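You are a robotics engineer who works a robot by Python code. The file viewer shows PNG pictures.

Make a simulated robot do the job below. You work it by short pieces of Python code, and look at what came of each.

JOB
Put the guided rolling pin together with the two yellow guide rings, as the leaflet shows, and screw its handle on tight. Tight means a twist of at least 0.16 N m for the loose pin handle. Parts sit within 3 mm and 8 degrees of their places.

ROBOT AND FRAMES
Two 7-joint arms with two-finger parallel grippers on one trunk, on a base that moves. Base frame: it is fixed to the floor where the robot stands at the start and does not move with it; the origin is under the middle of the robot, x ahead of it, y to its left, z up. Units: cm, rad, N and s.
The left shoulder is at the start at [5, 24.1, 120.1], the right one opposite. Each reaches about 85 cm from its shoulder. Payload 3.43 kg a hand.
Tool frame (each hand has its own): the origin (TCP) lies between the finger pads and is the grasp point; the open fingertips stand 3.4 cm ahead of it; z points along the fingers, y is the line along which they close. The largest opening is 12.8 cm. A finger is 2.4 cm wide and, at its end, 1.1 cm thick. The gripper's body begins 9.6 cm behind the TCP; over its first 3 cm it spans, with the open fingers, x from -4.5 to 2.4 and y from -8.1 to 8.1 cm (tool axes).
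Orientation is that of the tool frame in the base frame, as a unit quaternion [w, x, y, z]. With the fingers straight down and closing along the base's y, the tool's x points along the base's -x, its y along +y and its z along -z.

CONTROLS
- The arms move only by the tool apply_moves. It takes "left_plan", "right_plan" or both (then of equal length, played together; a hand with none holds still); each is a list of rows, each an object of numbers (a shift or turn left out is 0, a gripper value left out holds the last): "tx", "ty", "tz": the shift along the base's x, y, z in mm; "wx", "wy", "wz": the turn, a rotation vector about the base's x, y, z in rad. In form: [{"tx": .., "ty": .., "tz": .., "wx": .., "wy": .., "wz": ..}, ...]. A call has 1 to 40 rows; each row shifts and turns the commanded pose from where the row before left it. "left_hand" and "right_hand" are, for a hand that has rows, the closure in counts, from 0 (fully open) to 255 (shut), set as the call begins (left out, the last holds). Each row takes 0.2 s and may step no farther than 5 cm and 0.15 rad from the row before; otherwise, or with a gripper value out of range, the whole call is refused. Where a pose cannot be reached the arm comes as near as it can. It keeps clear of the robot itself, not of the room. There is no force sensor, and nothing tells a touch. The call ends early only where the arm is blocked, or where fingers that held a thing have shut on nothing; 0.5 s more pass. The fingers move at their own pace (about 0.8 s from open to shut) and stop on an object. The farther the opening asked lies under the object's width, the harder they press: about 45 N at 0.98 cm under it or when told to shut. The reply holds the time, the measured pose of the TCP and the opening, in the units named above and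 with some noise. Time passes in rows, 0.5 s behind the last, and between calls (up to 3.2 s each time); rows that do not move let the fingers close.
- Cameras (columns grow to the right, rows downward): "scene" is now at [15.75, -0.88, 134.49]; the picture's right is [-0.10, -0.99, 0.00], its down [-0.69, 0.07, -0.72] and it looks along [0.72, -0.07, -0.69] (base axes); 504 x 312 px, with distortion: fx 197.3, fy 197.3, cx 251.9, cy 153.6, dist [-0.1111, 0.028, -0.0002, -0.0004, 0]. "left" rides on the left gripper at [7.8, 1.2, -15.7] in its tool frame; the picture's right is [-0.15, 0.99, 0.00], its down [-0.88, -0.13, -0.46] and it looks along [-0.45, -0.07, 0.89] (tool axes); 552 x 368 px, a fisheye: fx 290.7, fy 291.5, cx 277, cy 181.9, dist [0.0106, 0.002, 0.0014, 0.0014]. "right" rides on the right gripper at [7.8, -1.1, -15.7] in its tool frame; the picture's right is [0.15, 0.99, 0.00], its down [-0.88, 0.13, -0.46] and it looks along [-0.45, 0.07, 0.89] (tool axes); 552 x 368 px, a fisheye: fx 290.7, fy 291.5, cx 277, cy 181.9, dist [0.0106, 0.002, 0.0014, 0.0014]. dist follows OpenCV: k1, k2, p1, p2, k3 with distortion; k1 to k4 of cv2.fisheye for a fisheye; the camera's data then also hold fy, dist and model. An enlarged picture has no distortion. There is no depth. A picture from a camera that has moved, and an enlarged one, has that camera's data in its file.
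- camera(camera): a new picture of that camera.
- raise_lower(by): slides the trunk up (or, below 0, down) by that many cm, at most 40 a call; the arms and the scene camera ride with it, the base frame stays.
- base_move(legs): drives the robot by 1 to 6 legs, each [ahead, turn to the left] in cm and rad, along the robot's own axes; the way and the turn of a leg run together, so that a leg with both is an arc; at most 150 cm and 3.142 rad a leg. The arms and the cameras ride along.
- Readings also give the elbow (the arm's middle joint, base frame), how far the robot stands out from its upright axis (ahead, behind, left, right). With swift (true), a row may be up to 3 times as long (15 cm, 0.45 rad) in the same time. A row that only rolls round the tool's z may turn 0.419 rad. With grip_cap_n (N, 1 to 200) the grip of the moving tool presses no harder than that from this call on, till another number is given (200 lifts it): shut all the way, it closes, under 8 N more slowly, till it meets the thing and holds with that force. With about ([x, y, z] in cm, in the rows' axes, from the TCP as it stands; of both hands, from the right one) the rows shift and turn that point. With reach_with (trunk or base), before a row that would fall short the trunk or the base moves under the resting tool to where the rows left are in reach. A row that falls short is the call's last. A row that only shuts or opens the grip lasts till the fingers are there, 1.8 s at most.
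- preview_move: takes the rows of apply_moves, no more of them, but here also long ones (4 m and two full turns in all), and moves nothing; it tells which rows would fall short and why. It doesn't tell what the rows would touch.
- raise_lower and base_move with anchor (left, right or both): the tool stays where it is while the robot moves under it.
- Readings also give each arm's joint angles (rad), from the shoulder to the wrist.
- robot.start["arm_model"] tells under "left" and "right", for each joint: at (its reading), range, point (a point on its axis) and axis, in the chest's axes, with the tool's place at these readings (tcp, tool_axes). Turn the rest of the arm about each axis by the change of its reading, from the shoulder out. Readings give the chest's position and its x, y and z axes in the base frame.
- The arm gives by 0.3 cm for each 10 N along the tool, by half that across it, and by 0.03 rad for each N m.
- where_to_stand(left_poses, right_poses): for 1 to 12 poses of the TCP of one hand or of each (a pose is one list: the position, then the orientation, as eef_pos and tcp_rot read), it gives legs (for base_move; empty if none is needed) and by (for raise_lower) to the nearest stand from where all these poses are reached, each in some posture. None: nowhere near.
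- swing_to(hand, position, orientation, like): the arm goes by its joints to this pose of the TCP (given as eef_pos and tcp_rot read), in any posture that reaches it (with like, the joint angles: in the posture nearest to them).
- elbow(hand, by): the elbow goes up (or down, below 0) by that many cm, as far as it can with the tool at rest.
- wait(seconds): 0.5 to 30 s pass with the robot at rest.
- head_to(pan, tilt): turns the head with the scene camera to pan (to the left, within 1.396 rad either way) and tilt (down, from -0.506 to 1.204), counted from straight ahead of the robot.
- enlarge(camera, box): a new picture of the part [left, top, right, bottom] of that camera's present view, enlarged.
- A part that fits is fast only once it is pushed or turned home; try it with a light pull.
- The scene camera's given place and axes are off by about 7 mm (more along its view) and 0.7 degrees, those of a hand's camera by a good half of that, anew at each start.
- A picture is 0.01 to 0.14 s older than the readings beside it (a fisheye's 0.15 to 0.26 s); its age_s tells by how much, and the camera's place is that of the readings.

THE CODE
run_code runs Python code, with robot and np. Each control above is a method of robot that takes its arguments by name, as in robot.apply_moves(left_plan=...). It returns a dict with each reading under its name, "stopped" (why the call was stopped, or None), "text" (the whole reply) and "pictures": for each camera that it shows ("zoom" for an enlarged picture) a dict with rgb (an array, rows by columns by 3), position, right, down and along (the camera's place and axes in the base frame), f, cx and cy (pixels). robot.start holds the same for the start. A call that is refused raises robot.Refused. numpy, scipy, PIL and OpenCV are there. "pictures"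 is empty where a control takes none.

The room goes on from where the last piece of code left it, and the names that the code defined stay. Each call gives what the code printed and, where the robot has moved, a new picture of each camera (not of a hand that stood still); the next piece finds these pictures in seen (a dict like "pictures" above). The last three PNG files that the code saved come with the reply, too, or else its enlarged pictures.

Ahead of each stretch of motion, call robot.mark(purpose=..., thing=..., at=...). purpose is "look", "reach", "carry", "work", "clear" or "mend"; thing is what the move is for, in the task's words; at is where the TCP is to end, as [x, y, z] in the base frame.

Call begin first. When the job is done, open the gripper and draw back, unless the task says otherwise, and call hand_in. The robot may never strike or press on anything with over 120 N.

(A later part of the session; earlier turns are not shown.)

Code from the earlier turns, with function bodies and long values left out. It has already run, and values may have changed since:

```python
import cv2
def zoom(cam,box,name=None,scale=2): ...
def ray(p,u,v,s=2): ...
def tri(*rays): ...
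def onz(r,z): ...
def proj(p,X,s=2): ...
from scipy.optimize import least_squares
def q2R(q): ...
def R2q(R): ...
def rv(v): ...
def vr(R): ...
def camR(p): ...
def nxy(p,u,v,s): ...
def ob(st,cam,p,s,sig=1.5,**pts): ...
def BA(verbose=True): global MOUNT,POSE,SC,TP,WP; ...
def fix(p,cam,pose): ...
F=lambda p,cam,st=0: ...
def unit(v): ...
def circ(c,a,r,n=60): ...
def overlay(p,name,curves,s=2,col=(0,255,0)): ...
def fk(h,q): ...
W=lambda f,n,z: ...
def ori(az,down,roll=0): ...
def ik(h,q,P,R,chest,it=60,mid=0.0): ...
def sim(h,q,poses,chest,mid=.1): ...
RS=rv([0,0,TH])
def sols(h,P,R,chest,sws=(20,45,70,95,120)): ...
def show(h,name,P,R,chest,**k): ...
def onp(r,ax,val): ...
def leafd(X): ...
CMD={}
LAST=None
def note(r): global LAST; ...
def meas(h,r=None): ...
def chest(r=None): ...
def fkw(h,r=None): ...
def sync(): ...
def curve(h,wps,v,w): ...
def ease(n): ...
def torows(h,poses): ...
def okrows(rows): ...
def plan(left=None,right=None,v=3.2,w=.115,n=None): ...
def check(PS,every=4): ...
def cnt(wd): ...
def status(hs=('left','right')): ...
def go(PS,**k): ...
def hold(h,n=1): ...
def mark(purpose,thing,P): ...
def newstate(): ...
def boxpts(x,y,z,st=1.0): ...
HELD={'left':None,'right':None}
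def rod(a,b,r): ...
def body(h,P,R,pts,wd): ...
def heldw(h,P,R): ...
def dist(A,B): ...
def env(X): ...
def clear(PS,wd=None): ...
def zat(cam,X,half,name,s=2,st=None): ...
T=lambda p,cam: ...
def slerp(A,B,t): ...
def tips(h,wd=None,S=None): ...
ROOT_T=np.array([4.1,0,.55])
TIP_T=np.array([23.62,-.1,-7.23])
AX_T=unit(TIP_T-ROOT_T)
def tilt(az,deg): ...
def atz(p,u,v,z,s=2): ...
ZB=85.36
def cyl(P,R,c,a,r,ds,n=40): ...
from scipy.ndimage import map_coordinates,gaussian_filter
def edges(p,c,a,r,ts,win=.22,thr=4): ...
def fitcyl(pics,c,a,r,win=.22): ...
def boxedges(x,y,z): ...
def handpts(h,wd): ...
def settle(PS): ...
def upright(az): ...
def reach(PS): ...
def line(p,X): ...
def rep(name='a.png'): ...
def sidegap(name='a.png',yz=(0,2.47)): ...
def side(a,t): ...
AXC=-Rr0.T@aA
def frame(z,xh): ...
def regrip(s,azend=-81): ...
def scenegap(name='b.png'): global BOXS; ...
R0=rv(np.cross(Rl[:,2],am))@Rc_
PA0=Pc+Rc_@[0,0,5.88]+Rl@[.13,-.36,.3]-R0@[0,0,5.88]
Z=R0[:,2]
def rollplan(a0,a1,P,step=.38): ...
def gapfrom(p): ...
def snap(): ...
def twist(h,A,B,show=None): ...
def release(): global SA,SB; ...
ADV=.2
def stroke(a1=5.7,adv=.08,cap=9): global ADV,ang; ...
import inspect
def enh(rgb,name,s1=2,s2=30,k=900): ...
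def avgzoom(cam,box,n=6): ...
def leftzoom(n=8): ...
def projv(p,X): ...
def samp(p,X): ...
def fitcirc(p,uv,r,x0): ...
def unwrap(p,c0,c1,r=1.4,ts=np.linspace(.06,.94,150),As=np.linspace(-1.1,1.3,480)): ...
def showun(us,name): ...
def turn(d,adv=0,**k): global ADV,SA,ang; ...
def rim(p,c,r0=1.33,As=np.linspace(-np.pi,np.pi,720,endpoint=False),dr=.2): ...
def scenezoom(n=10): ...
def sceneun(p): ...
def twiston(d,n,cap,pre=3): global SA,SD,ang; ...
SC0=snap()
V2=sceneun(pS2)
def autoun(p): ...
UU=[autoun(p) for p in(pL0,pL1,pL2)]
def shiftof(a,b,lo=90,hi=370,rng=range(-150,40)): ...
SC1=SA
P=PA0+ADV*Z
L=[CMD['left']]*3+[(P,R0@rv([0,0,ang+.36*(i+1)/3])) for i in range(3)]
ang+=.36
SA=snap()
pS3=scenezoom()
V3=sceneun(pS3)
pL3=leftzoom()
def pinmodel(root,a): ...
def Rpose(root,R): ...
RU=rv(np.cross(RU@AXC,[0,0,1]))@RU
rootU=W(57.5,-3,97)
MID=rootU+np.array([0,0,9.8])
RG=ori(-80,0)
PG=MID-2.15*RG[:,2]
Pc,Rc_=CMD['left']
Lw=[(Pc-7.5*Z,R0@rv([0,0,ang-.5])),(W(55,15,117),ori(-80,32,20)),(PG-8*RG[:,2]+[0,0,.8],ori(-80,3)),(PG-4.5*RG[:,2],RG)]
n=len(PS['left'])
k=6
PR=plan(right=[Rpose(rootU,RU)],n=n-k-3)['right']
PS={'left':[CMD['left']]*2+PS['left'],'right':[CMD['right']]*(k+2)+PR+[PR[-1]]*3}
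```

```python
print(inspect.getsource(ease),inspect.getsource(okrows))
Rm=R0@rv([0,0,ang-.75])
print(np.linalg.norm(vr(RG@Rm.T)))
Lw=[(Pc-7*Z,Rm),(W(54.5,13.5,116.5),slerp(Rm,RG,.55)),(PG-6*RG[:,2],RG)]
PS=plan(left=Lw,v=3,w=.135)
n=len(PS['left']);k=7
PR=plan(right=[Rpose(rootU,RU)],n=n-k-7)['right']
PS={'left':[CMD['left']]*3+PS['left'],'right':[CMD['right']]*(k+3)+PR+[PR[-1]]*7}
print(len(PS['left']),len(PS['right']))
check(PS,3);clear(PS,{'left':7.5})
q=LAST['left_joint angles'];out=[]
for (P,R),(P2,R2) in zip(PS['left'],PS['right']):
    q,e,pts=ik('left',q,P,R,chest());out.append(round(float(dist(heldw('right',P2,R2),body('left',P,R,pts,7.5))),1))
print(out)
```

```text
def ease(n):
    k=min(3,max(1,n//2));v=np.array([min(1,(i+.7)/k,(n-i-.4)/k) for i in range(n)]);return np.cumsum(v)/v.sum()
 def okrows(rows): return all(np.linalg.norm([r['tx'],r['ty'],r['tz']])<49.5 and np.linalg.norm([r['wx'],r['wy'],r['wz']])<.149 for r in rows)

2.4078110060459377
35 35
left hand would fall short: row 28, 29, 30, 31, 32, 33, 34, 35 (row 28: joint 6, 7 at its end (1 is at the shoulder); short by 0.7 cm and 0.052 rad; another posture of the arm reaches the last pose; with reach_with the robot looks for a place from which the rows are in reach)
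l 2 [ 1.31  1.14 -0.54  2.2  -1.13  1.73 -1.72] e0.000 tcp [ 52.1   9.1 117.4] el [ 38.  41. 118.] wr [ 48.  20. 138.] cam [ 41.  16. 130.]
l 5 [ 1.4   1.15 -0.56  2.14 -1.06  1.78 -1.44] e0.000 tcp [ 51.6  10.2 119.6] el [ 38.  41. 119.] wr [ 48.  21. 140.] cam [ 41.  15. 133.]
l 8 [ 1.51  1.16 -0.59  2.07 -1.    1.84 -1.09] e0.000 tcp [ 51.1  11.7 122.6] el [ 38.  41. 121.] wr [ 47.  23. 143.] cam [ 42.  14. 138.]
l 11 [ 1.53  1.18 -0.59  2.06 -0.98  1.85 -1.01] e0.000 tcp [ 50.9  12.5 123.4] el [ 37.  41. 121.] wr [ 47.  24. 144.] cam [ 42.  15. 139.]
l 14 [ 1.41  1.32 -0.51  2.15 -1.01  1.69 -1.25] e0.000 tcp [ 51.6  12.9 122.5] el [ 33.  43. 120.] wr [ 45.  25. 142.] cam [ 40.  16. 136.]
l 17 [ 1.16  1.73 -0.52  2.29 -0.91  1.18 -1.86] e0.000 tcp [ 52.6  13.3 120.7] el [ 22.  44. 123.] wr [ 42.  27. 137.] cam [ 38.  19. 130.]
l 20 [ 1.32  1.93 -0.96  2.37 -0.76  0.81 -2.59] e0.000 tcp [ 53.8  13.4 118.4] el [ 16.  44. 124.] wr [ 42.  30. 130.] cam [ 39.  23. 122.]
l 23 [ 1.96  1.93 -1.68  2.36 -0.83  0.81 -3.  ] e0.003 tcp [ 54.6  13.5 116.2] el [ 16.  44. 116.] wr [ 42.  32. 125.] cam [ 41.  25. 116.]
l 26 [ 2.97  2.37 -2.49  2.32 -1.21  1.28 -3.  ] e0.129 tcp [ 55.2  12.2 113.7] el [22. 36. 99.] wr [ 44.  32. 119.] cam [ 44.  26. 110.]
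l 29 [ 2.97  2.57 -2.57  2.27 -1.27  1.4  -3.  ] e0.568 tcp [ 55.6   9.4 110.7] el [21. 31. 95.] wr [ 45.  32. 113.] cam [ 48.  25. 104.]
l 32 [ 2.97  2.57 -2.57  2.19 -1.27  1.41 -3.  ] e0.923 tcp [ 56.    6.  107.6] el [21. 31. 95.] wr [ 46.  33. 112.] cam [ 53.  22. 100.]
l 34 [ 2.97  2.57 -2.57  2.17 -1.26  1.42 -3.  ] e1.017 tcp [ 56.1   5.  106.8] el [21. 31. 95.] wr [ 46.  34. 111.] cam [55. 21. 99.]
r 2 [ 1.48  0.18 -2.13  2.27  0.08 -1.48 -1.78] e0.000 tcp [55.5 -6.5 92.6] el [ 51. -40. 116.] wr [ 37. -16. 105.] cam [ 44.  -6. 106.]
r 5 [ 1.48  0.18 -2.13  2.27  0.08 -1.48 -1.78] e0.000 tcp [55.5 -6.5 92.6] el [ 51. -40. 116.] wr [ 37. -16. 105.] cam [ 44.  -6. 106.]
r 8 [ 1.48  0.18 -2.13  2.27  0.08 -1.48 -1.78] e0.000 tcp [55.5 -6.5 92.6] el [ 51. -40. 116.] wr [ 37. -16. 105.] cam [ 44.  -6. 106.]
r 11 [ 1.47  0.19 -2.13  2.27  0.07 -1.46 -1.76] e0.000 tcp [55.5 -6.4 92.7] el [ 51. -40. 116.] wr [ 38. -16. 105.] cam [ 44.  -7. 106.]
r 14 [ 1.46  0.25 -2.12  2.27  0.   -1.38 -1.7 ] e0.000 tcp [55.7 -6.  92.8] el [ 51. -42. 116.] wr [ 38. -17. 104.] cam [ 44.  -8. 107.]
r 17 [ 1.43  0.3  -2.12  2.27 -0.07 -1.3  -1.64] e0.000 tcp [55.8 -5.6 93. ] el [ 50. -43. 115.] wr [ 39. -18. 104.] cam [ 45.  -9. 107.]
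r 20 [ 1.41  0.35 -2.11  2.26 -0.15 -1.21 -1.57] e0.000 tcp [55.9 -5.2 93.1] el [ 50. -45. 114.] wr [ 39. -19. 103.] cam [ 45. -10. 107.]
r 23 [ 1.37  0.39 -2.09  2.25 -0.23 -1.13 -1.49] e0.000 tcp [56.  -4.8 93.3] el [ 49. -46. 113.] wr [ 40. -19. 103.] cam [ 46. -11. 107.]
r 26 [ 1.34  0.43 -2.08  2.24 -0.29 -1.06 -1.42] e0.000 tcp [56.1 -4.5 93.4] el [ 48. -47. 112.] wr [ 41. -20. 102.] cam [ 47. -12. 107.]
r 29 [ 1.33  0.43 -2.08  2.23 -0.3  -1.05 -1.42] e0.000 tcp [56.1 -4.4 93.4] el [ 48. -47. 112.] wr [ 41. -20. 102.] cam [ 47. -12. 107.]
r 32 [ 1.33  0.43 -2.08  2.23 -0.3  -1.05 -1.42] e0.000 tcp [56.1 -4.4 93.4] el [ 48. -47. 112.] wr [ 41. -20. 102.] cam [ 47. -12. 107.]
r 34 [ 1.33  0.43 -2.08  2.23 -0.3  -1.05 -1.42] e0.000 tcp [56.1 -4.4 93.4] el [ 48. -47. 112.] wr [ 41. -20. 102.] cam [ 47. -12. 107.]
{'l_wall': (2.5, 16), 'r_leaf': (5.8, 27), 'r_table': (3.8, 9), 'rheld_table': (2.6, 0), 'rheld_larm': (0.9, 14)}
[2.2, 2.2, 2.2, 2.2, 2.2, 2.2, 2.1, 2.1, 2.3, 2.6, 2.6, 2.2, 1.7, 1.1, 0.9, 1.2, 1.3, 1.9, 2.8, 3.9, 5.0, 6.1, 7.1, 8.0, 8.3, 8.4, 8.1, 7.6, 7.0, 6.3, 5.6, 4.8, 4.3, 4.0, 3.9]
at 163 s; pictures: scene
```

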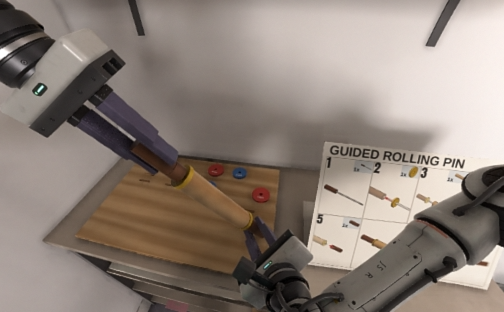

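```python
RG=ori(-88,0,180);PG=MID-2.15*RG[:,2]
Rm=R0@rv([0,0,ang-.75])
print(np.linalg.norm(vr(RG@Rm.T)))
Lw=[(Pc-7.5*Z,Rm),(W(55.5,11,118),slerp(Rm,RG,.55)),(PG-5*RG[:,2],RG)]
PS=plan(left=Lw,v=3,w=.13)
n=len(PS['left']);k=7
PR=plan(right=[Rpose(rootU,RU)],n=n-k-4)['right']
PS={'left':[CMD['left']]*3+PS['left'],'right':[CMD['right']]*(k+3)+PR+[PR[-1]]*4}
print(len(PS['left']),len(PS['right']))
check(PS,3);clear(PS,{'left':7.5})
q=LAST['left_joint angles'];out=[]
for (P,R),(P2,R2) in zip(PS['left'],PS['right']):
    q,e,pts=ik('left',q,P,R,chest());out.append(round(float(dist(heldw('right',P2,R2),body('left',P,R,pts,7.5))),1))
print(out)
```

```text
1.3008102211597004
22 22
every row is in reach
l 2 [ 1.31  1.14 -0.54  2.2  -1.13  1.73 -1.72] e0.000 tcp [ 52.1   9.1 117.4] el [ 38.  41. 118.] wr [ 48.  20. 138.] cam [ 41.  16. 130.]
l 5 [ 1.43  1.16 -0.55  2.17 -1.08  1.8  -1.43] e0.000 tcp [ 51.3  10.7 120.5] el [ 38.  41. 120.] wr [ 46.  21. 141.] cam [ 40.  15. 134.]
l 8 [ 1.55  1.16 -0.58  2.07 -1.    1.87 -1.07] e0.000 tcp [ 50.8  12.5 123.6] el [ 38.  41. 122.] wr [ 46.  23. 144.] cam [ 41.  15. 139.]
l 11 [ 1.45  1.23 -0.59  2.   -0.92  1.77 -1.  ] e0.000 tcp [ 51.7  12.5 123.1] el [ 36.  42. 120.] wr [ 49.  26. 142.] cam [ 44.  16. 139.]
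l 14 [ 1.09  1.4  -0.61  1.94 -0.71  1.42 -1.22] e0.000 tcp [ 54.8  11.4 119.4] el [ 31.  44. 119.] wr [ 54.  31. 133.] cam [ 50.  21. 134.]
l 17 [ 0.79  1.44 -0.71  1.93 -0.42  1.13 -1.49] e0.000 tcp [ 56.5   8.9 114. ] el [ 29.  44. 117.] wr [ 56.  32. 120.] cam [ 54.  22. 126.]
l 20 [ 0.56  1.3  -0.81  1.91 -0.23  0.96 -1.74] e0.000 tcp [ 57.2   4.5 107.4] el [ 31.  43. 113.] wr [ 56.  28. 108.] cam [ 55.  20. 116.]
l 21 [ 0.54  1.28 -0.82  1.91 -0.21  0.96 -1.76] e0.000 tcp [ 57.3   4.1 106.8] el [ 31.  43. 112.] wr [ 56.  28. 107.] cam [ 55.  20. 115.]
r 2 [ 1.48  0.18 -2.13  2.27  0.08 -1.48 -1.78] e0.000 tcp [55.5 -6.5 92.6] el [ 51. -40. 116.] wr [ 37. -16. 105.] cam [ 44.  -6. 106.]
r 5 [ 1.48  0.18 -2.13  2.27  0.08 -1.48 -1.78] e0.000 tcp [55.5 -6.5 92.6] el [ 51. -40. 116.] wr [ 37. -16. 105.] cam [ 44.  -6. 106.]
r 8 [ 1.48  0.18 -2.13  2.27  0.08 -1.48 -1.78] e0.000 tcp [55.5 -6.5 92.6] el [ 51. -40. 116.] wr [ 37. -16. 105.] cam [ 44.  -6. 106.]
r 11 [ 1.47  0.22 -2.12  2.27  0.03 -1.42 -1.73] e0.000 tcp [55.6 -6.2 92.7] el [ 51. -41. 116.] wr [ 38. -16. 105.] cam [ 44.  -7. 107.]
r 14 [ 1.4   0.36 -2.1   2.26 -0.17 -1.18 -1.54] e0.000 tcp [55.9 -5.1 93.2] el [ 50. -45. 114.] wr [ 40. -19. 103.] cam [ 46. -10. 107.]
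r 17 [ 1.34  0.43 -2.08  2.23 -0.3  -1.05 -1.42] e0.000 tcp [56.1 -4.4 93.4] el [ 48. -47. 112.] wr [ 41. -20. 102.] cam [ 47. -12. 107.]
r 20 [ 1.34  0.43 -2.08  2.23 -0.3  -1.05 -1.42] e0.000 tcp [56.1 -4.4 93.4] el [ 48. -47. 112.] wr [ 41. -20. 102.] cam [ 47. -12. 107.]
r 21 [ 1.34  0.43 -2.08  2.23 -0.3  -1.05 -1.42] e0.000 tcp [56.1 -4.4 93.4] el [ 48. -47. 112.] wr [ 41. -20. 102.] cam [ 47. -12. 107.]
{'l_wall': (3.0, 16), 'l_shelf': (5.1, 14), 'r_leaf': (5.8, 17), 'r_table': (3.8, 9), 'rheld_table': (2.6, 0), 'rheld_larm': (1.5, 12)}
[2.2, 2.2, 2.2, 2.1, 2.1, 2.1, 2.1, 2.5, 2.9, 3.1, 2.6, 1.6, 1.5, 3.6, 5.7, 7.3, 7.1, 6.3, 5.1, 4.0, 3.3, 3.1]
at 163 s; pictures: scene
```

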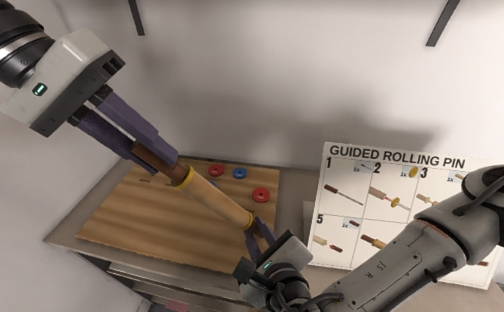

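```python
PG=MID-2.0*RG[:,2]
Lw=[(Pc-7.5*Z,Rm),(W(55.5,11.5,118),slerp(Rm,RG,.55)),(PG-5.5*RG[:,2]+[0,0,1.5],slerp(Rm,RG,.97)),(PG,RG)]
PS=plan(left=Lw,v=2.6,w=.12)
n=len(PS['left']);k=7
PR=plan(right=[Rpose(rootU,RU)],n=n-k-6)['right']
PS={'left':[CMD['left']]*4+PS['left'],'right':[CMD['right']]*(k+4)+PR+[PR[-1]]*6}
print(len(PS['left']),reach(PS));clear(PS,{'left':7.5})
q=LAST['left_joint angles'];out=[]
for (P,R),(P2,R2) in zip(PS['left'],PS['right']):
    q,e,pts=ik('left',q,P,R,chest());out.append(round(float(dist(heldw('right',P2,R2),body('left',P,R,pts,7.5))),1))
print(out)
PS1=PS
for azd,fd,nd in((-90,58,18),(-90,60,20),(-90,57,12)):
    RD=ori(azd,90,180);PD=W(fd,nd,ZB+2.2+2.0);qq=q
    for s in np.linspace(0,1,7):
        P=PG+(PD+[0,0,6]-PG)*s;qq,e,pts=ik('left',qq,P,slerp(RG,RD,s),chest());print(qq,'%.3f'%e,(RS.T@pts[3]).round())
    qq,e,pts=ik('left',qq,PD,RD,chest());print('end',qq,'%.3f'%e,(RS.T@pts[3]).round())
print(ZB)
```

```text
26 True
{'l_wall': (2.9, 18), 'l_shelf': (5.2, 15), 'r_leaf': (5.8, 19), 'r_table': (3.8, 10), 'rheld_table': (2.6, 0), 'arms': (7.5, 25), 'rheld_larm': (1.3, 13)}
[2.2, 2.2, 2.2, 2.2, 2.2, 2.2, 2.1, 2.1, 2.4, 2.8, 3.1, 2.7, 1.8, 1.3, 2.7, 4.8, 6.6, 7.8, 7.4, 6.5, 5.2, 3.8, 2.5, 1.6, 1.5, 1.6]
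[ 0.62  1.17 -0.89  1.96 -0.31  0.81 -1.68] 0.000 [ 33.  41. 110.]
[ 0.8   1.28 -0.99  1.98 -0.54  0.86 -1.44] 0.000 [ 33.  42. 114.]
[ 0.97  1.33 -1.06  1.99 -0.79  0.97 -1.2 ] 0.000 [ 32.  43. 116.]
[ 1.1   1.32 -1.11  2.   -1.04  1.12 -1.  ] 0.000 [ 33.  43. 117.]
[ 1.19  1.29 -1.14  2.02 -1.26  1.31 -0.84] 0.000 [ 34.  42. 117.]
[ 1.25  1.22 -1.19  2.03 -1.46  1.49 -0.73] 0.000 [ 36.  42. 117.]
[ 1.29  1.15 -1.27  2.04 -1.65  1.66 -0.66] 0.000 [ 38.  40. 117.]
end [ 1.18  1.14 -1.34  2.02 -1.77  1.53 -0.67] 0.000 [ 38.  40. 115.]
[ 0.62  1.17 -0.89  1.96 -0.31  0.81 -1.68] 0.000 [ 33.  41. 110.]
[ 0.8   1.28 -0.98  1.97 -0.53  0.87 -1.44] 0.000 [ 33.  42. 114.]
[ 0.97  1.32 -1.06  1.96 -0.78  0.99 -1.22] 0.000 [ 33.  43. 116.]
[ 1.1   1.32 -1.1   1.95 -1.03  1.15 -1.03] 0.000 [ 33.  43. 117.]
[ 1.19  1.28 -1.14  1.95 -1.25  1.33 -0.9 ] 0.000 [ 35.  42. 117.]
[ 1.25  1.22 -1.19  1.95 -1.45  1.5  -0.81] 0.000 [ 36.  42. 117.]
[ 1.29  1.15 -1.26  1.95 -1.66  1.66 -0.75] 0.000 [ 38.  41. 117.]
end [ 1.18  1.14 -1.32  1.93 -1.76  1.52 -0.76] 0.000 [ 38.  40. 115.]
[ 0.62  1.17 -0.89  1.96 -0.31  0.81 -1.68] 0.000 [ 33.  41. 110.]
[ 0.82  1.27 -1.01  2.   -0.56  0.83 -1.42] 0.000 [ 33.  42. 113.]
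[ 1.01  1.3  -1.11  2.03 -0.83  0.92 -1.14] 0.000 [ 33.  43. 116.]
[ 1.16  1.28 -1.18  2.06 -1.09  1.07 -0.9 ] 0.000 [ 34.  42. 117.]
[ 1.27  1.21 -1.23  2.08 -1.31  1.26 -0.71] 0.000 [ 37.  41. 117.]
[ 1.34  1.12 -1.3   2.09 -1.49  1.45 -0.57] 0.000 [ 39.  40. 117.]
[ 1.38  1.01 -1.38  2.09 -1.64  1.65 -0.46] 0.000 [ 42.  38. 117.]
end [ 1.27  1.   -1.46  2.07 -1.78  1.53 -0.47] 0.000 [ 42.  38. 115.]
85.36
at 163 s; pictures: scene
```

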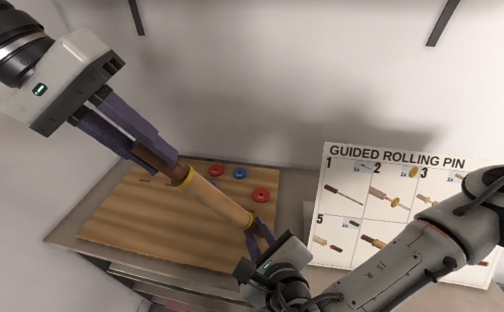

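```python
mark('reach','rolling pin (barrel, to lay it down)',PG)
r=go(settle(PS1),left_hand=cnt(7.5))
pz=fix(zoom('left',[175,60,375,260],'a.png'),'left',(np.zeros(3),np.eye(3)))
for xx in(-2,0,2):
    print([proj(pz,[xx,y,2.0]).round() for y in(-2,0,2)])
```

```text
t 169.9 stopped None chest [13.84, -14.26, 120.03]
left fnz [ 57.35  -0.9  106.67] err [-0.08  0.1  -0.13] fk err [-0.15  0.06 -0.01] deg [-0.13  0.1  -0.11] grip 7.43 q [ 0.65  1.19 -0.93  1.97 -0.28  0.8  -1.7 ] el [ 33.1  41.3 110.2]
right fnz [56.17 -4.35 93.13] err [ 0.09  0.09 -0.26] fk err [ 0.01  0.09 -0.15] deg [ 0.16  0.1  -0.66] grip 2.67 q [ 1.33  0.42 -2.07  2.23 -0.3  -1.07 -1.42] el [ 48.1 -46.9 112. ]
[array([430., 762.]), array([566., 744.]), array([705., 725.])]
[array([401., 639.]), array([544., 619.]), array([689., 598.])]
[array([370., 504.]), array([520., 482.]), array([672., 459.])]
at 170 s; pictures: scene, right, left, a.png
```

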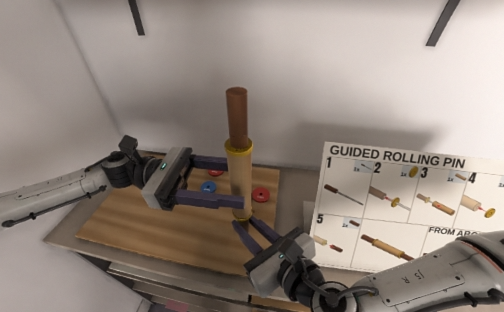

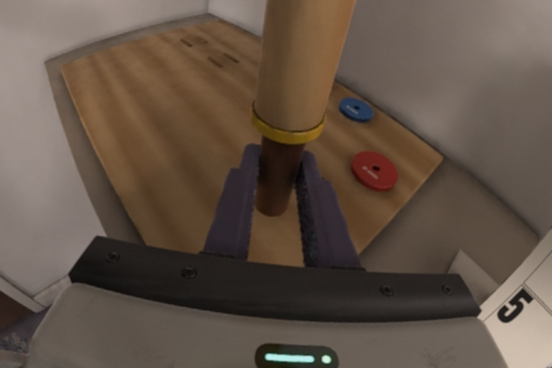

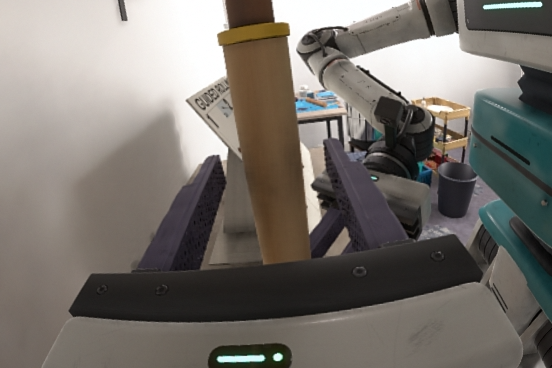

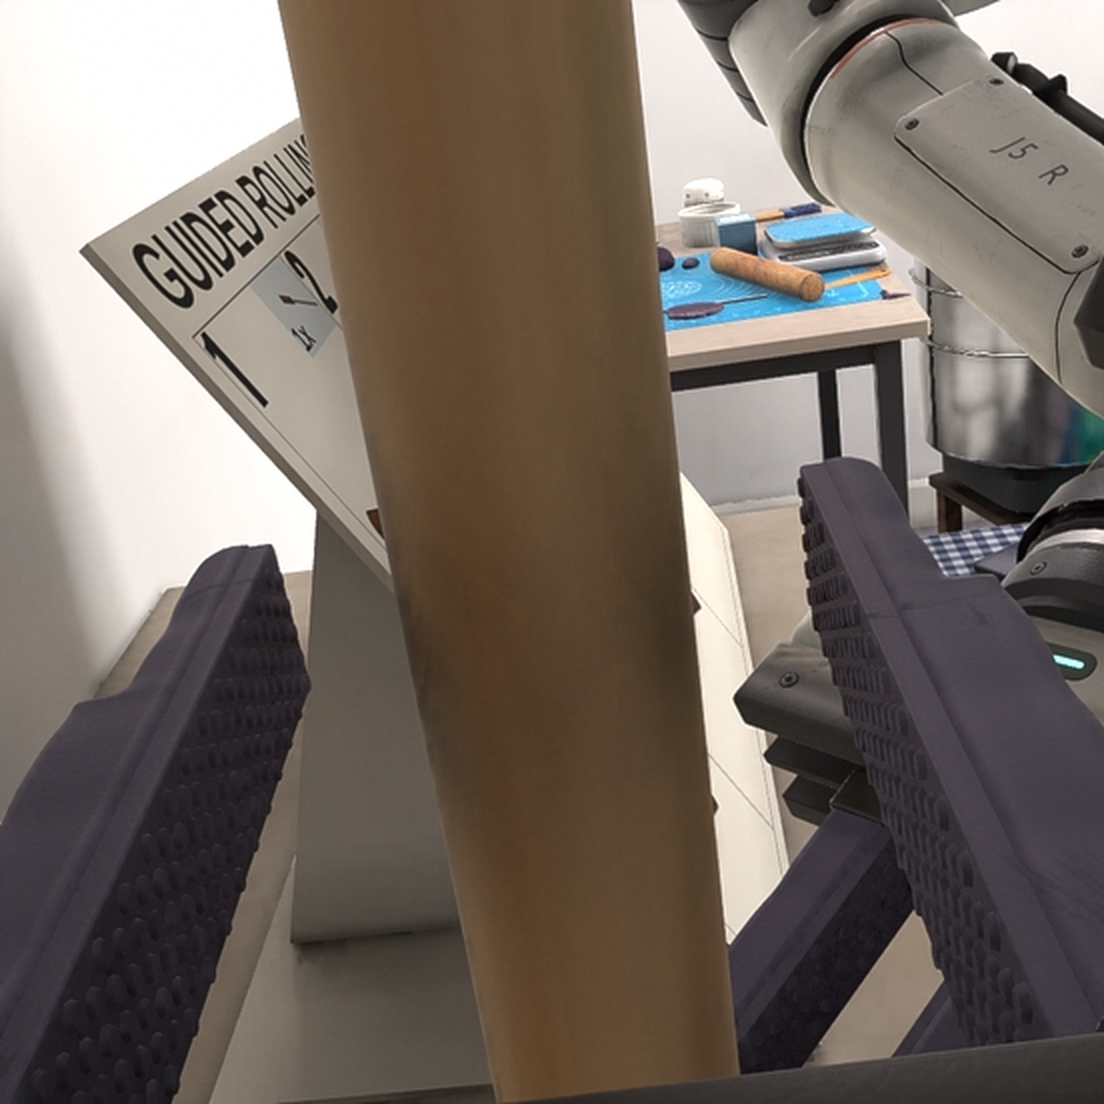

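```python
r=go(hold('left'),left_hand=255,grip_cap_n=32)
Pr,Rr=CMD['right']
PRb=Pr-7*Rr[:,2];PRc=W(46,-15,99)
PS=plan(right=[(PRb,Rr),(PRc,Rr)],v=2.4)
PS={'right':[CMD['right']]*4+PS['right']}
Pl,Rl=CMD['left']
PINL=heldw('right',Pr,Rr);PINL[:,:3]=(PINL[:,:3]-Pl)@Rl
HELD['left']=PINL;HELD['right']=None
check(PS,3);clear(PS,{'right':6})
```

```text
t 172.2 stopped None chest [13.84, -14.26, 120.03]
left fnz [ 57.38  -0.99 106.82] err [-0.05  0.01  0.02] fk err [-0.13  0.02 -0.01] deg [-0.19 -0.26  0.11] grip 3.85 q [ 0.65  1.18 -0.93  1.97 -0.28  0.81 -1.71] el [ 33.2  41.2 110.2]
right hand would fall short: row 9, 10, 11, 12, 13 (row 9: joint 4 at its end (1 is at the shoulder); short by 1.1 cm and 0.0 rad; the last pose is in reach with the trunk moved by -35.0 cm; with reach_with the robot looks for a place from which the rows are in reach)
r 2 [ 1.33  0.43 -2.08  2.24 -0.3  -1.05 -1.42] e0.000 tcp [56.1 -4.4 93.4] el [ 48. -47. 112.] wr [ 41. -20. 102.] cam [ 47. -12. 107.]
r 5 [ 1.34  0.47 -2.09  2.31 -0.31 -1.08 -1.43] e0.000 tcp [54.8 -5.7 94.1] el [ 48. -48. 113.] wr [ 39. -21. 103.] cam [ 45. -13. 108.]
r 8 [ 1.37  0.64 -2.17  2.51 -0.39 -1.16 -1.47] e0.047 tcp [ 50.1 -10.5  96.8] el [ 45. -53. 114.] wr [ 35. -26. 105.] cam [ 41. -18. 110.]
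r 11 [ 1.43  0.9  -2.32  2.51 -0.52 -1.11 -1.53] e0.284 tcp [ 46.3 -14.6  98.8] el [ 40. -59. 116.] wr [ 36. -32. 103.] cam [ 37. -22. 113.]
r 12 [ 1.44  0.94 -2.34  2.51 -0.53 -1.1  -1.54] e0.300 tcp [ 46. -15.  99.] el [ 39. -60. 116.] wr [ 36. -33. 103.] cam [ 37. -22. 113.]
{'l_wall': (5.7, 0), 'lheld_table': (3.3, 12), 'r_leaf': (5.8, 0), 'r_table': (5.9, 0), 'arms': (8.8, 3), 'lheld_rarm': (1.6, 5)}
at 172 s; pictures: scene, left
```

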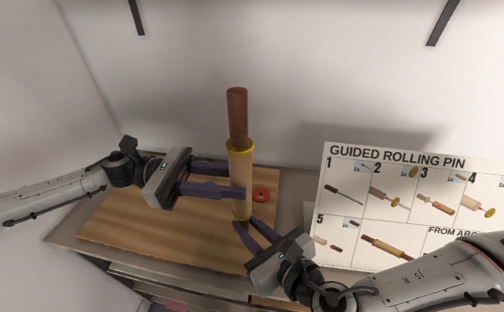

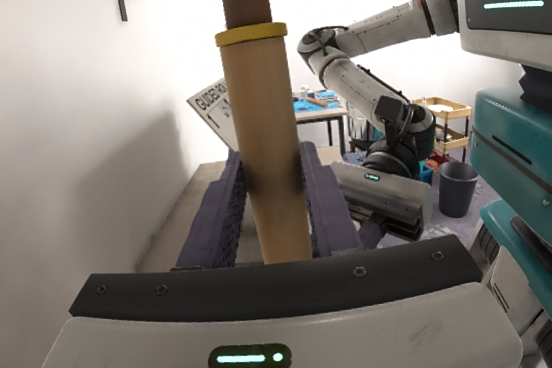

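```python
PRc=W(50,-13,93.4)
PS=plan(right=[(W(52.9,-8,93.4),upright(50)),(PRc,upright(60))],v=2.2)
PS={'right':[CMD['right']]*4+PS['right']}
check(PS,3);clear(PS,{'right':6})
```

```text
every row is in reach
r 2 [ 1.33  0.43 -2.08  2.24 -0.3  -1.05 -1.42] e0.000 tcp [56.1 -4.4 93.4] el [ 48. -47. 112.] wr [ 41. -20. 102.] cam [ 47. -12. 107.]
r 5 [ 1.34  0.49 -2.11  2.29 -0.35 -1.02 -1.42] e0.000 tcp [54.7 -5.8 93.4] el [ 47. -49. 113.] wr [ 40. -22. 102.] cam [ 46. -14. 107.]
r 8 [ 1.4   0.8  -2.24  2.41 -0.59 -0.71 -1.39] e0.000 tcp [ 50.8 -11.4  93.4] el [ 42. -57. 115.] wr [ 39. -30. 102.] cam [ 43. -21. 107.]
r 10 [ 1.42  0.9  -2.26  2.41 -0.67 -0.56 -1.36] e0.000 tcp [ 50.  -13.   93.4] el [ 40. -59. 116.] wr [ 39. -32. 102.] cam [ 43. -23. 107.]
{'l_wall': (5.7, 0), 'lheld_table': (3.3, 10), 'r_leaf': (4.7, 10), 'r_table': (5.9, 0), 'arms': (8.8, 3), 'lheld_rarm': (1.5, 5)}
at 172 s; pictures: scene
```

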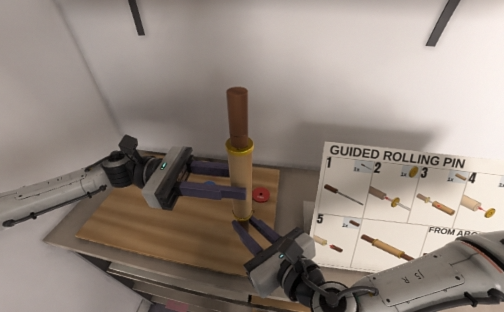

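```python
mark('clear','rolling pin (fixed handle)',PRc)
r=go(PS,right_hand=cnt(6.5))
RD=ori(-90,90,180);PD=W(59,20,ZB+2.2+2.0)
PS=plan(left=[(W(58.3,12,103),slerp(RG,RD,.66)),(PD+[0,0,4.5],RD),(PD+[0,0,1.2],RD)],v=2.2,w=.1)
check(PS,4);clear(PS)
pz=fix(zoom('left',[175,0,375,260],'a.png'),'left',(np.zeros(3),np.eye(3)))
```

```text
t 175.2 stopped None chest [13.84, -14.26, 120.08]
right fnz [ 49.93 -12.88  93.25] err [-0.07  0.12 -0.15] fk err [-0.11  0.11 -0.15] deg [-0.32 -0.14 -0.73] grip 6.43 q [ 1.38  0.91 -2.22  2.41 -0.64 -0.57 -1.42] el [ 39.6 -59.3 115.1]
every row is in reach
l 3 [ 0.9   1.3  -1.02  2.   -0.58  0.87 -1.35] e0.000 tcp [ 57.6   2.3 106.5] el [ 33.  43. 115.] wr [ 57.  25. 114.] cam [ 56.  15. 119.]
l 7 [ 1.14  1.32 -1.07  2.   -0.97  1.15 -0.96] e0.000 tcp [ 58.    7.7 104.9] el [ 33.  43. 117.] wr [ 58.  25. 121.] cam [ 56.  14. 122.]
l 11 [ 1.28  1.25 -1.12  1.99 -1.28  1.47 -0.8 ] e0.000 tcp [ 58.4  13.6 102.1] el [ 35.  42. 118.] wr [ 58.  23. 124.] cam [ 57.  13. 120.]
l 15 [ 1.26  1.18 -1.27  1.99 -1.67  1.63 -0.74] e0.000 tcp [59.  20.  94.5] el [ 37.  41. 116.] wr [ 59.  20. 118.] cam [ 57.  12. 111.]
l 18 [ 1.2   1.17 -1.31  1.97 -1.74  1.54 -0.74] e0.000 tcp [59.  20.  90.8] el [ 37.  41. 115.] wr [ 59.  20. 114.] cam [ 57.  12. 107.]
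{'l_wall': (4.1, 5), 'l_table': (2.3, 18), 'lheld_table': (1.5, 18), 'r_leaf': (4.5, 0), 'r_table': (5.9, 0), 'lheld_rarm': (8.2, 0)}
at 175 s; pictures: scene, right, left, a.png
```

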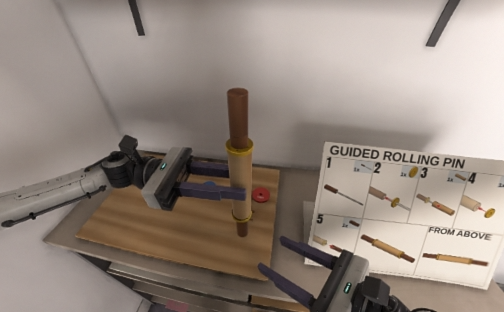

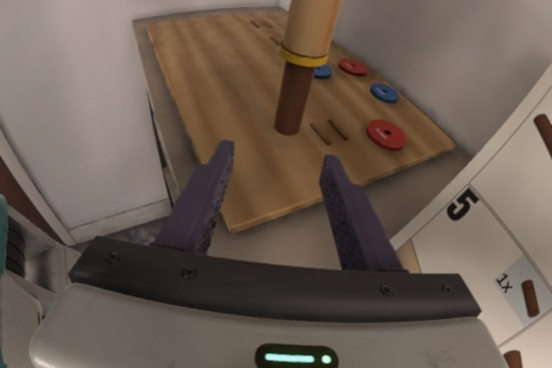

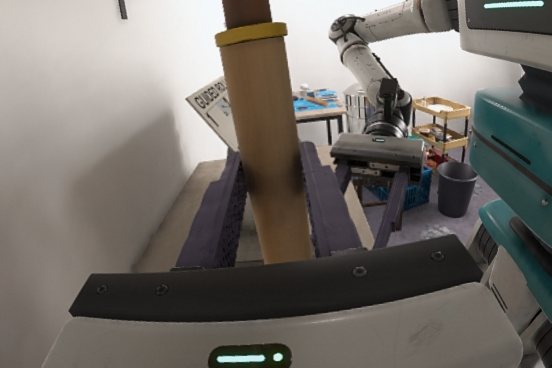

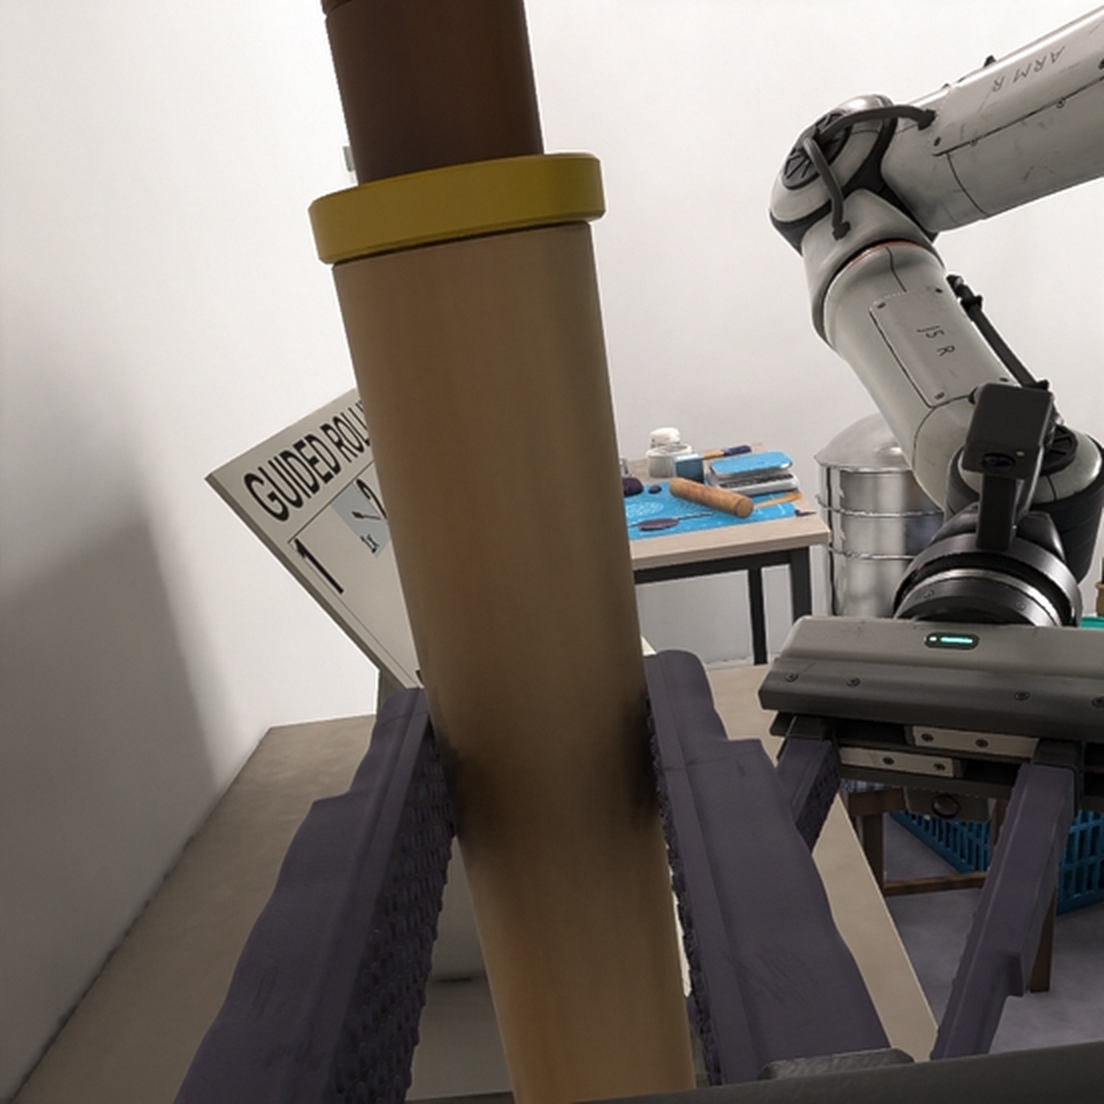

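```python
def edgeat(p,u,v,w=6):
    row=p['rgb'][int(round((v+.5)/2-.5))].astype(float).sum(1);c=int(round(u/2));seg=np.abs(np.gradient(row))[c-w:c+w+1];seg=np.maximum(seg-.35*seg.max(),0)
    return ((c-w+(seg*np.arange(len(seg))).sum()/seg.sum())+.5)*2-.5,(int(round((v+.5)/2-.5))+.5)*2-.5
pts=[edgeat(pz,334+(v-268)*.2145,v) for v in(290,330,370,560,620,900,950,1020,1090)]+[edgeat(pz,589+(v-228)*.118,v) for v in(250,300,400,610,860,940,1020,1090)]
def f(x):
    c=np.array([0,x[0],x[1]]);a=unit(np.array([1,x[2],x[3]]));out=[]
    for u,v in pts:
        o,d=ray(pz,u,v);out.append(abs((o-c)@unit(np.cross(a,d)))-2.0)
    return out
s=least_squares(f,[0,2,0,0],loss='soft_l1',f_scale=.01);print(np.round(s.x*[1,1,57.3,57.3],3),np.round(s.fun*10,2))
BX=s.x
```

```text
[-0.    2.1   0.17  1.6 ] [ 0.05  0.01  0.01  0.01 -0.06 -0.45 -0.12  0.11  0.09  0.01  0.02 -0.03
 -0.03 -0.04  0.41  0.07 -1.96]
at 175 s; pictures: none, as the robot has not moved
```

```python
pts=[p for p,e in zip(pts,s.fun) if abs(e)<.02]
s=least_squares(f,[0,2,0,0],loss='soft_l1',f_scale=.01);print(np.round(s.x*[1,1,57.3,57.3],3),np.round(s.fun*10,2))
newstate();print(len(POSE),list(POSE)[-1] if isinstance(POSE,dict) else '')
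SP=(POSE[list(POSE)[-1]] if isinstance(POSE,dict) else POSE[-1])['scene']
ps=fix(zoom('scene',[160,80,320,245],'a.png'),'scene',SP)
Pl,Rl=CMD['left']
for xx,rr in((-17,1.4),(-11,1.4),(-7,2),(7,2),(11,1.4),(17,1.4)):
    c=Pl+Rl@[xx,0,2.0];sd=unit(np.cross(Rl[:,0],c-ps['position']))
    a,b=proj(ps,c+rr*sd),proj(ps,c-rr*sd);ea,eb=edgeat(ps,*a,w=9),edgeat(ps,*b,w=9)
    print(xx,a.round(1),b.round(1),np.round(ea,1),np.round(eb,1),'offset cm',round((ea[0]+eb[0]-a[0]-b[0])/2/abs(a[0]-b[0])*2*rr,2))
```

```text
[-0.    2.08  0.16  1.76] [ 0.05  0.01  0.01 -0.01 -0.07 -0.16  0.06  0.04  0.02  0.03 -0.02 -0.03
 -0.05  0.05]
23 22
-17 [500.8 553.5] [542.6 550.1] [494.2 554.5] [534.9 550.5] offset cm -0.48
-11 [496.  503.8] [541.5 500.2] [480.6 504.5] [546.8 500.5] offset cm -0.31
-7 [481.8 466.1] [550.9 460.9] [482.1 466.5] [547.6 460.5] offset cm -0.09
7 [461.1 282.9] [549.7 277.6] [464.3 282.5] [547.6 278.5] offset cm 0.03
11 [467.4 209. ] [534.9 205.4] [469.4 208.5] [536.1 204.5] offset cm 0.07
17 [454.1  71.7] [531.8  68.5] [459.4  72.5] [536.1  68.5] offset cm 0.17
at 175 s; pictures: a.png
```

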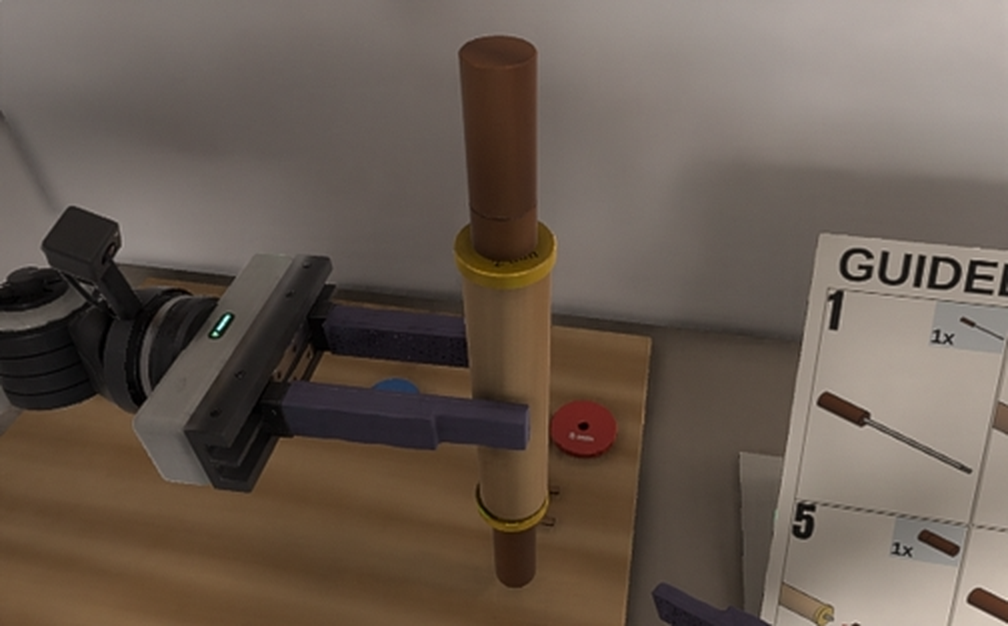

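```python
RD=ori(-90,88.9,180);PD=W(59,20,ZB+2.2+2.0-.05)
PS=plan(left=[(W(58.3,12,103),slerp(RG,RD,.66)),(PD+[0,0,4.5],RD),(PD+[0,0,1.0],RD)],v=2.2,w=.1)
PS['left']+=[(PD+[0,0,z],RD) for z in(.62,.35,.15,0)]
assert reach(PS)
mark('carry','rolling pin (lay it on the board)',PD)
r=go(settle(PS))
k=newstate();SP=POSE[k]['scene']
ps=fix(zoom('scene',[90,165,240,265],'a.png'),'scene',SP)
pr=zoom('right',[130,0,330,130],'b.png')
pz=fix(zoom('left',[175,0,375,260],'c.png'),'left',(np.zeros(3),np.eye(3)))
```

```text
t 180.3 stopped None chest [13.94, -14.35, 119.94]
left fnz [58.92 19.98 89.59] err [-0.08 -0.02  0.08] fk err [-0.02  0.06 -0.04] deg [-0.12 -0.08  0.04] grip 3.85 q [ 1.16  1.18 -1.31  1.97 -1.75  1.5  -0.76] el [ 36.9  41.  114.9]
at 180 s; pictures: scene, left, a.png, b.png, c.png
```

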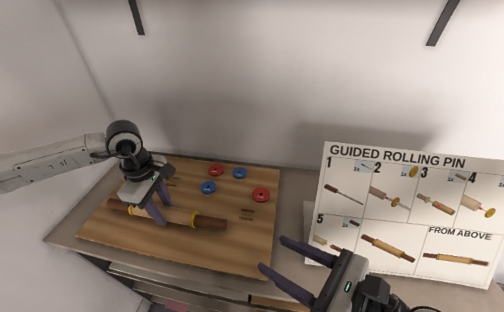

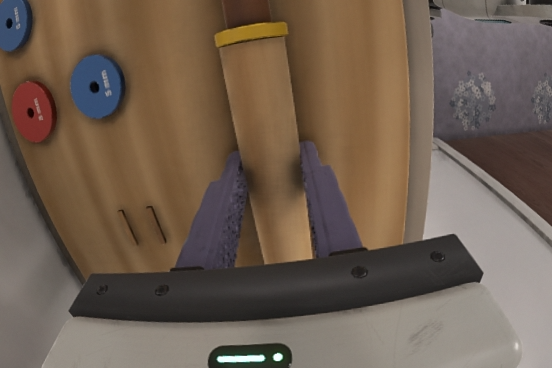

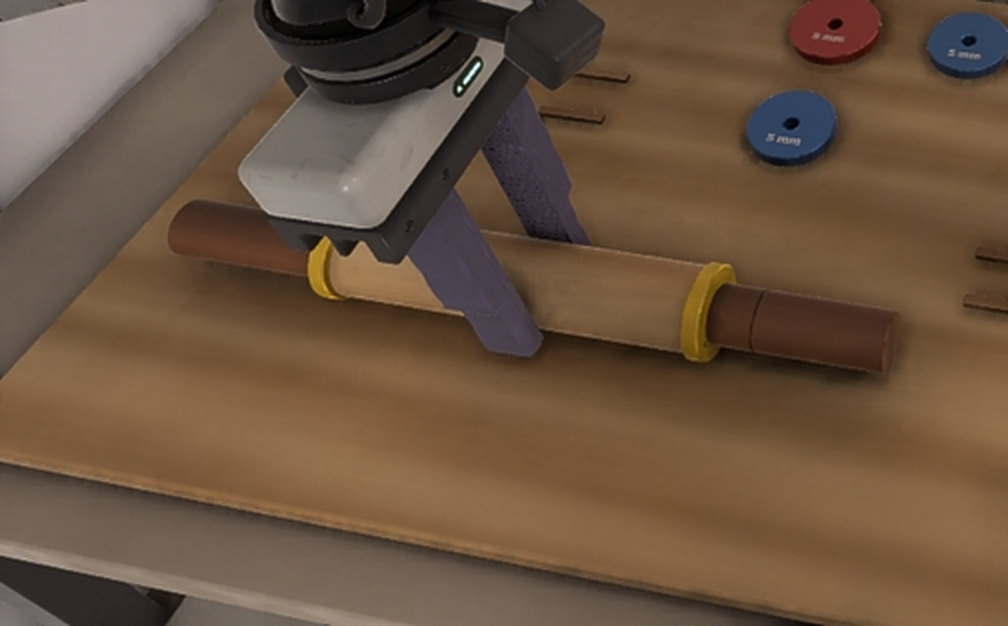

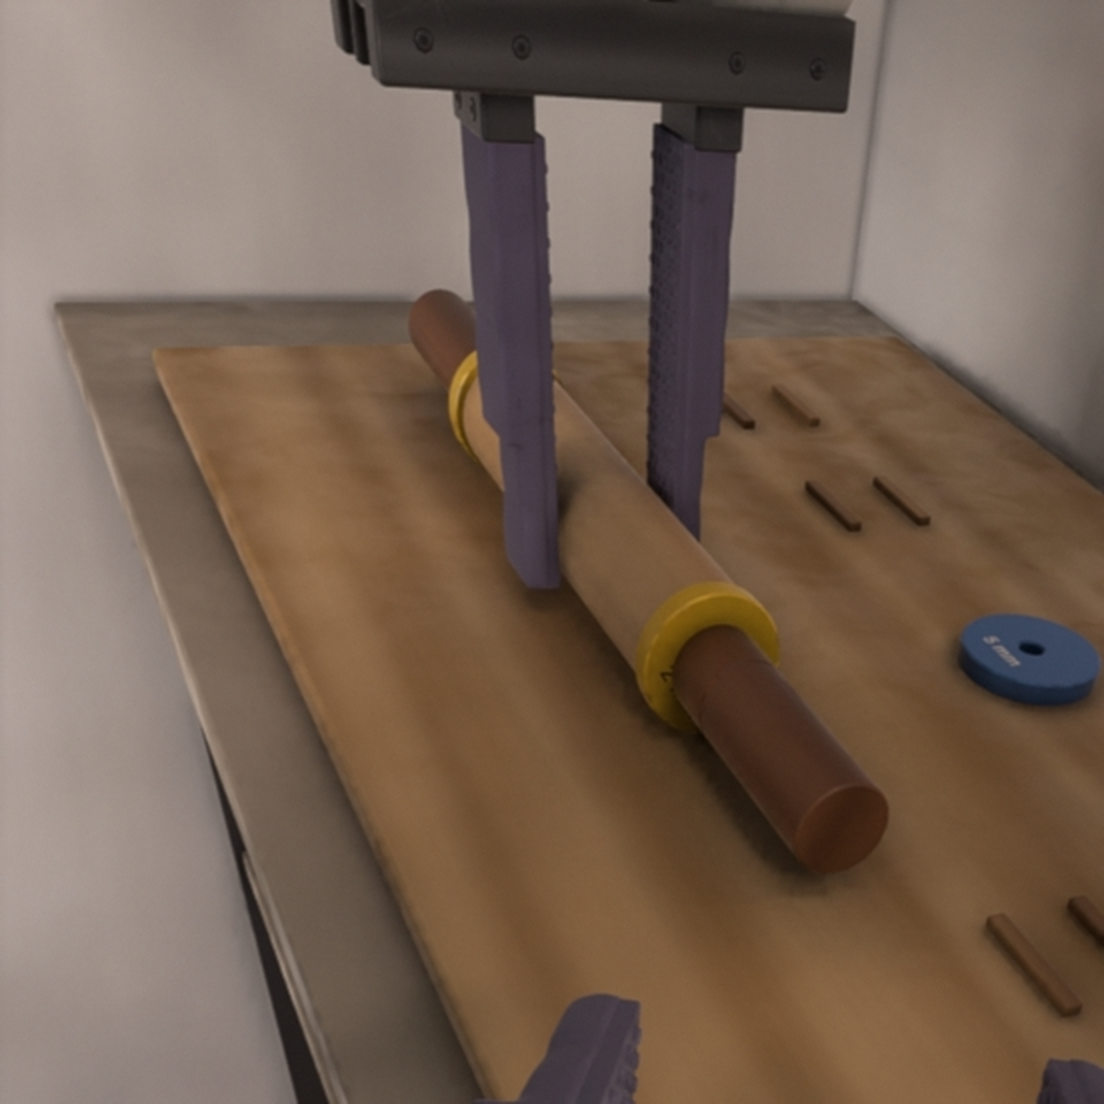

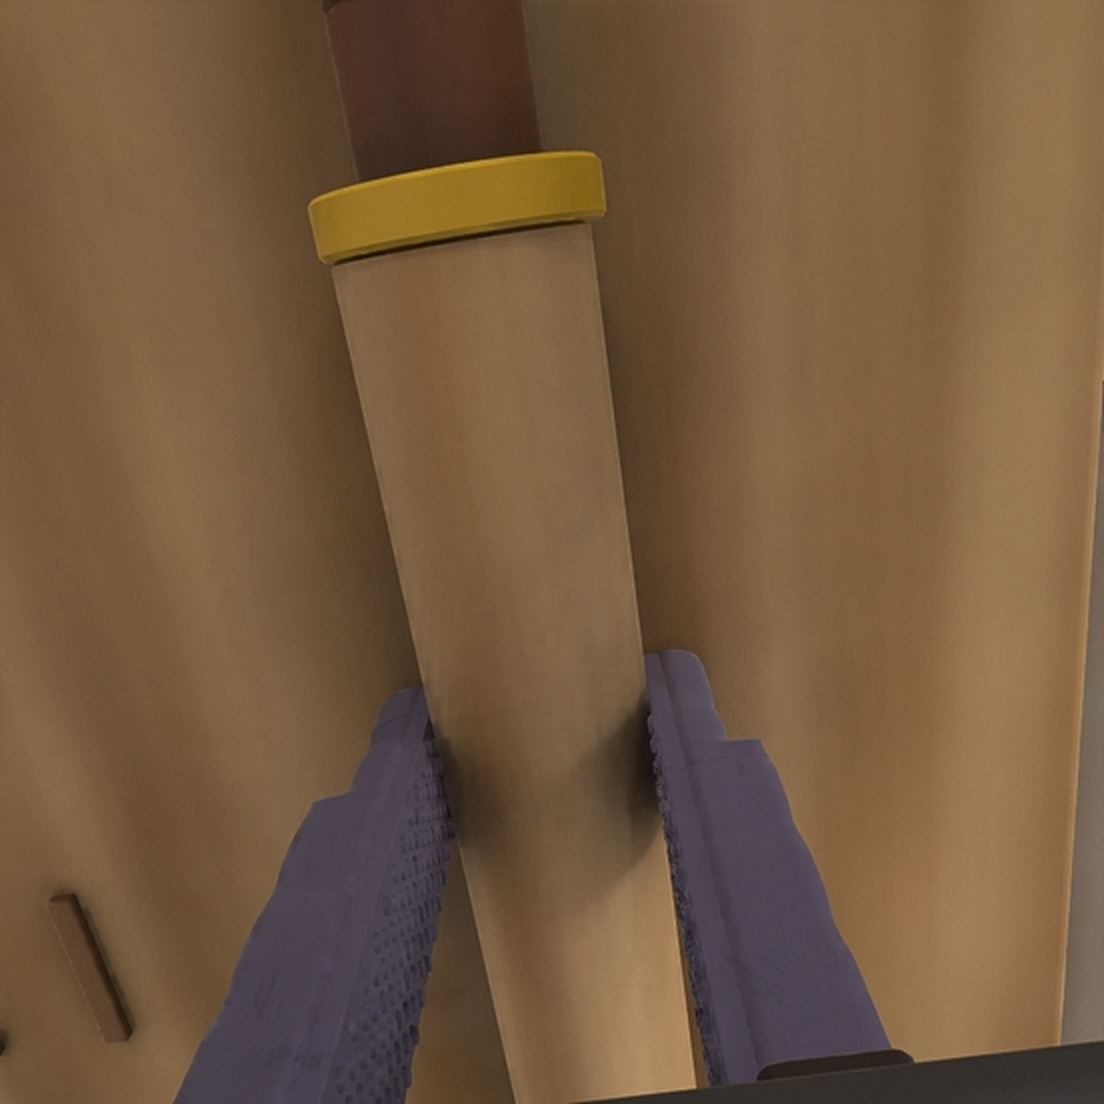

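```python
pb=fix(zoom('left',[55,45,140,130],'a.png'),'left',POSE[k]['left'])
py=fix(zoom('left',[205,0,300,70],'b.png'),'left',POSE[k]['left'])
def outline(mask):
    m=cv2.morphologyEx(mask.astype(np.uint8),cv2.MORPH_OPEN,np.ones((3,3)));cs,_=cv2.findContours(m,cv2.RETR_EXTERNAL,cv2.CHAIN_APPROX_NONE);return max(cs,key=cv2.contourArea)[:,0].astype(float)
def fitdisc(p,C,c0,a,r,h=.8,ch=.06):
    D=np.stack([np.cos(np.linspace(0,2*np.pi,72)),np.sin(np.linspace(0,2*np.pi,72))]);S=(C@D).max(0)+.3
    e1=unit(np.cross(a,[.3,.5,.8]));e2=np.cross(a,e1);A=np.linspace(0,2*np.pi,200);K=np.outer(np.cos(A),e1)+np.outer(np.sin(A),e2)
    M=np.vstack([K*r+a*(h/2-ch),K*r-a*(h/2-ch),K*(r-ch)+a*h/2,K*(r-ch)-a*h/2])
    s=least_squares(lambda x:(projv(p,x+M)@D).max(0)-S,c0,loss='soft_l1');return RS.T@s.x,np.std(s.fun)
c=gaussian_filter(pb['rgb'].astype(float),(1,1,0));print('blue centre',fitdisc(pb,outline(c[...,2]>c[...,0]),W(71.5,11.6,85.8),np.array([0,0,1.]),2.5))
c=gaussian_filter(py['rgb'].astype(float),(1,1,0));print('yellow centre',fitdisc(py,outline((c[...,1]-c[...,2]>58)),W(59,10.7,87.6),W(0,1,0),2.2))
zoom('right',[232,60,287,112],'c.png');
```

```text
blue centre (array([71.62, 11.66, 85.54]), np.float64(0.9349672672036016))
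yellow centre (array([58.89, 10.93, 87.14]), np.float64(1.8979685624353466))
at 180 s; pictures: a.png, b.png, c.png
```

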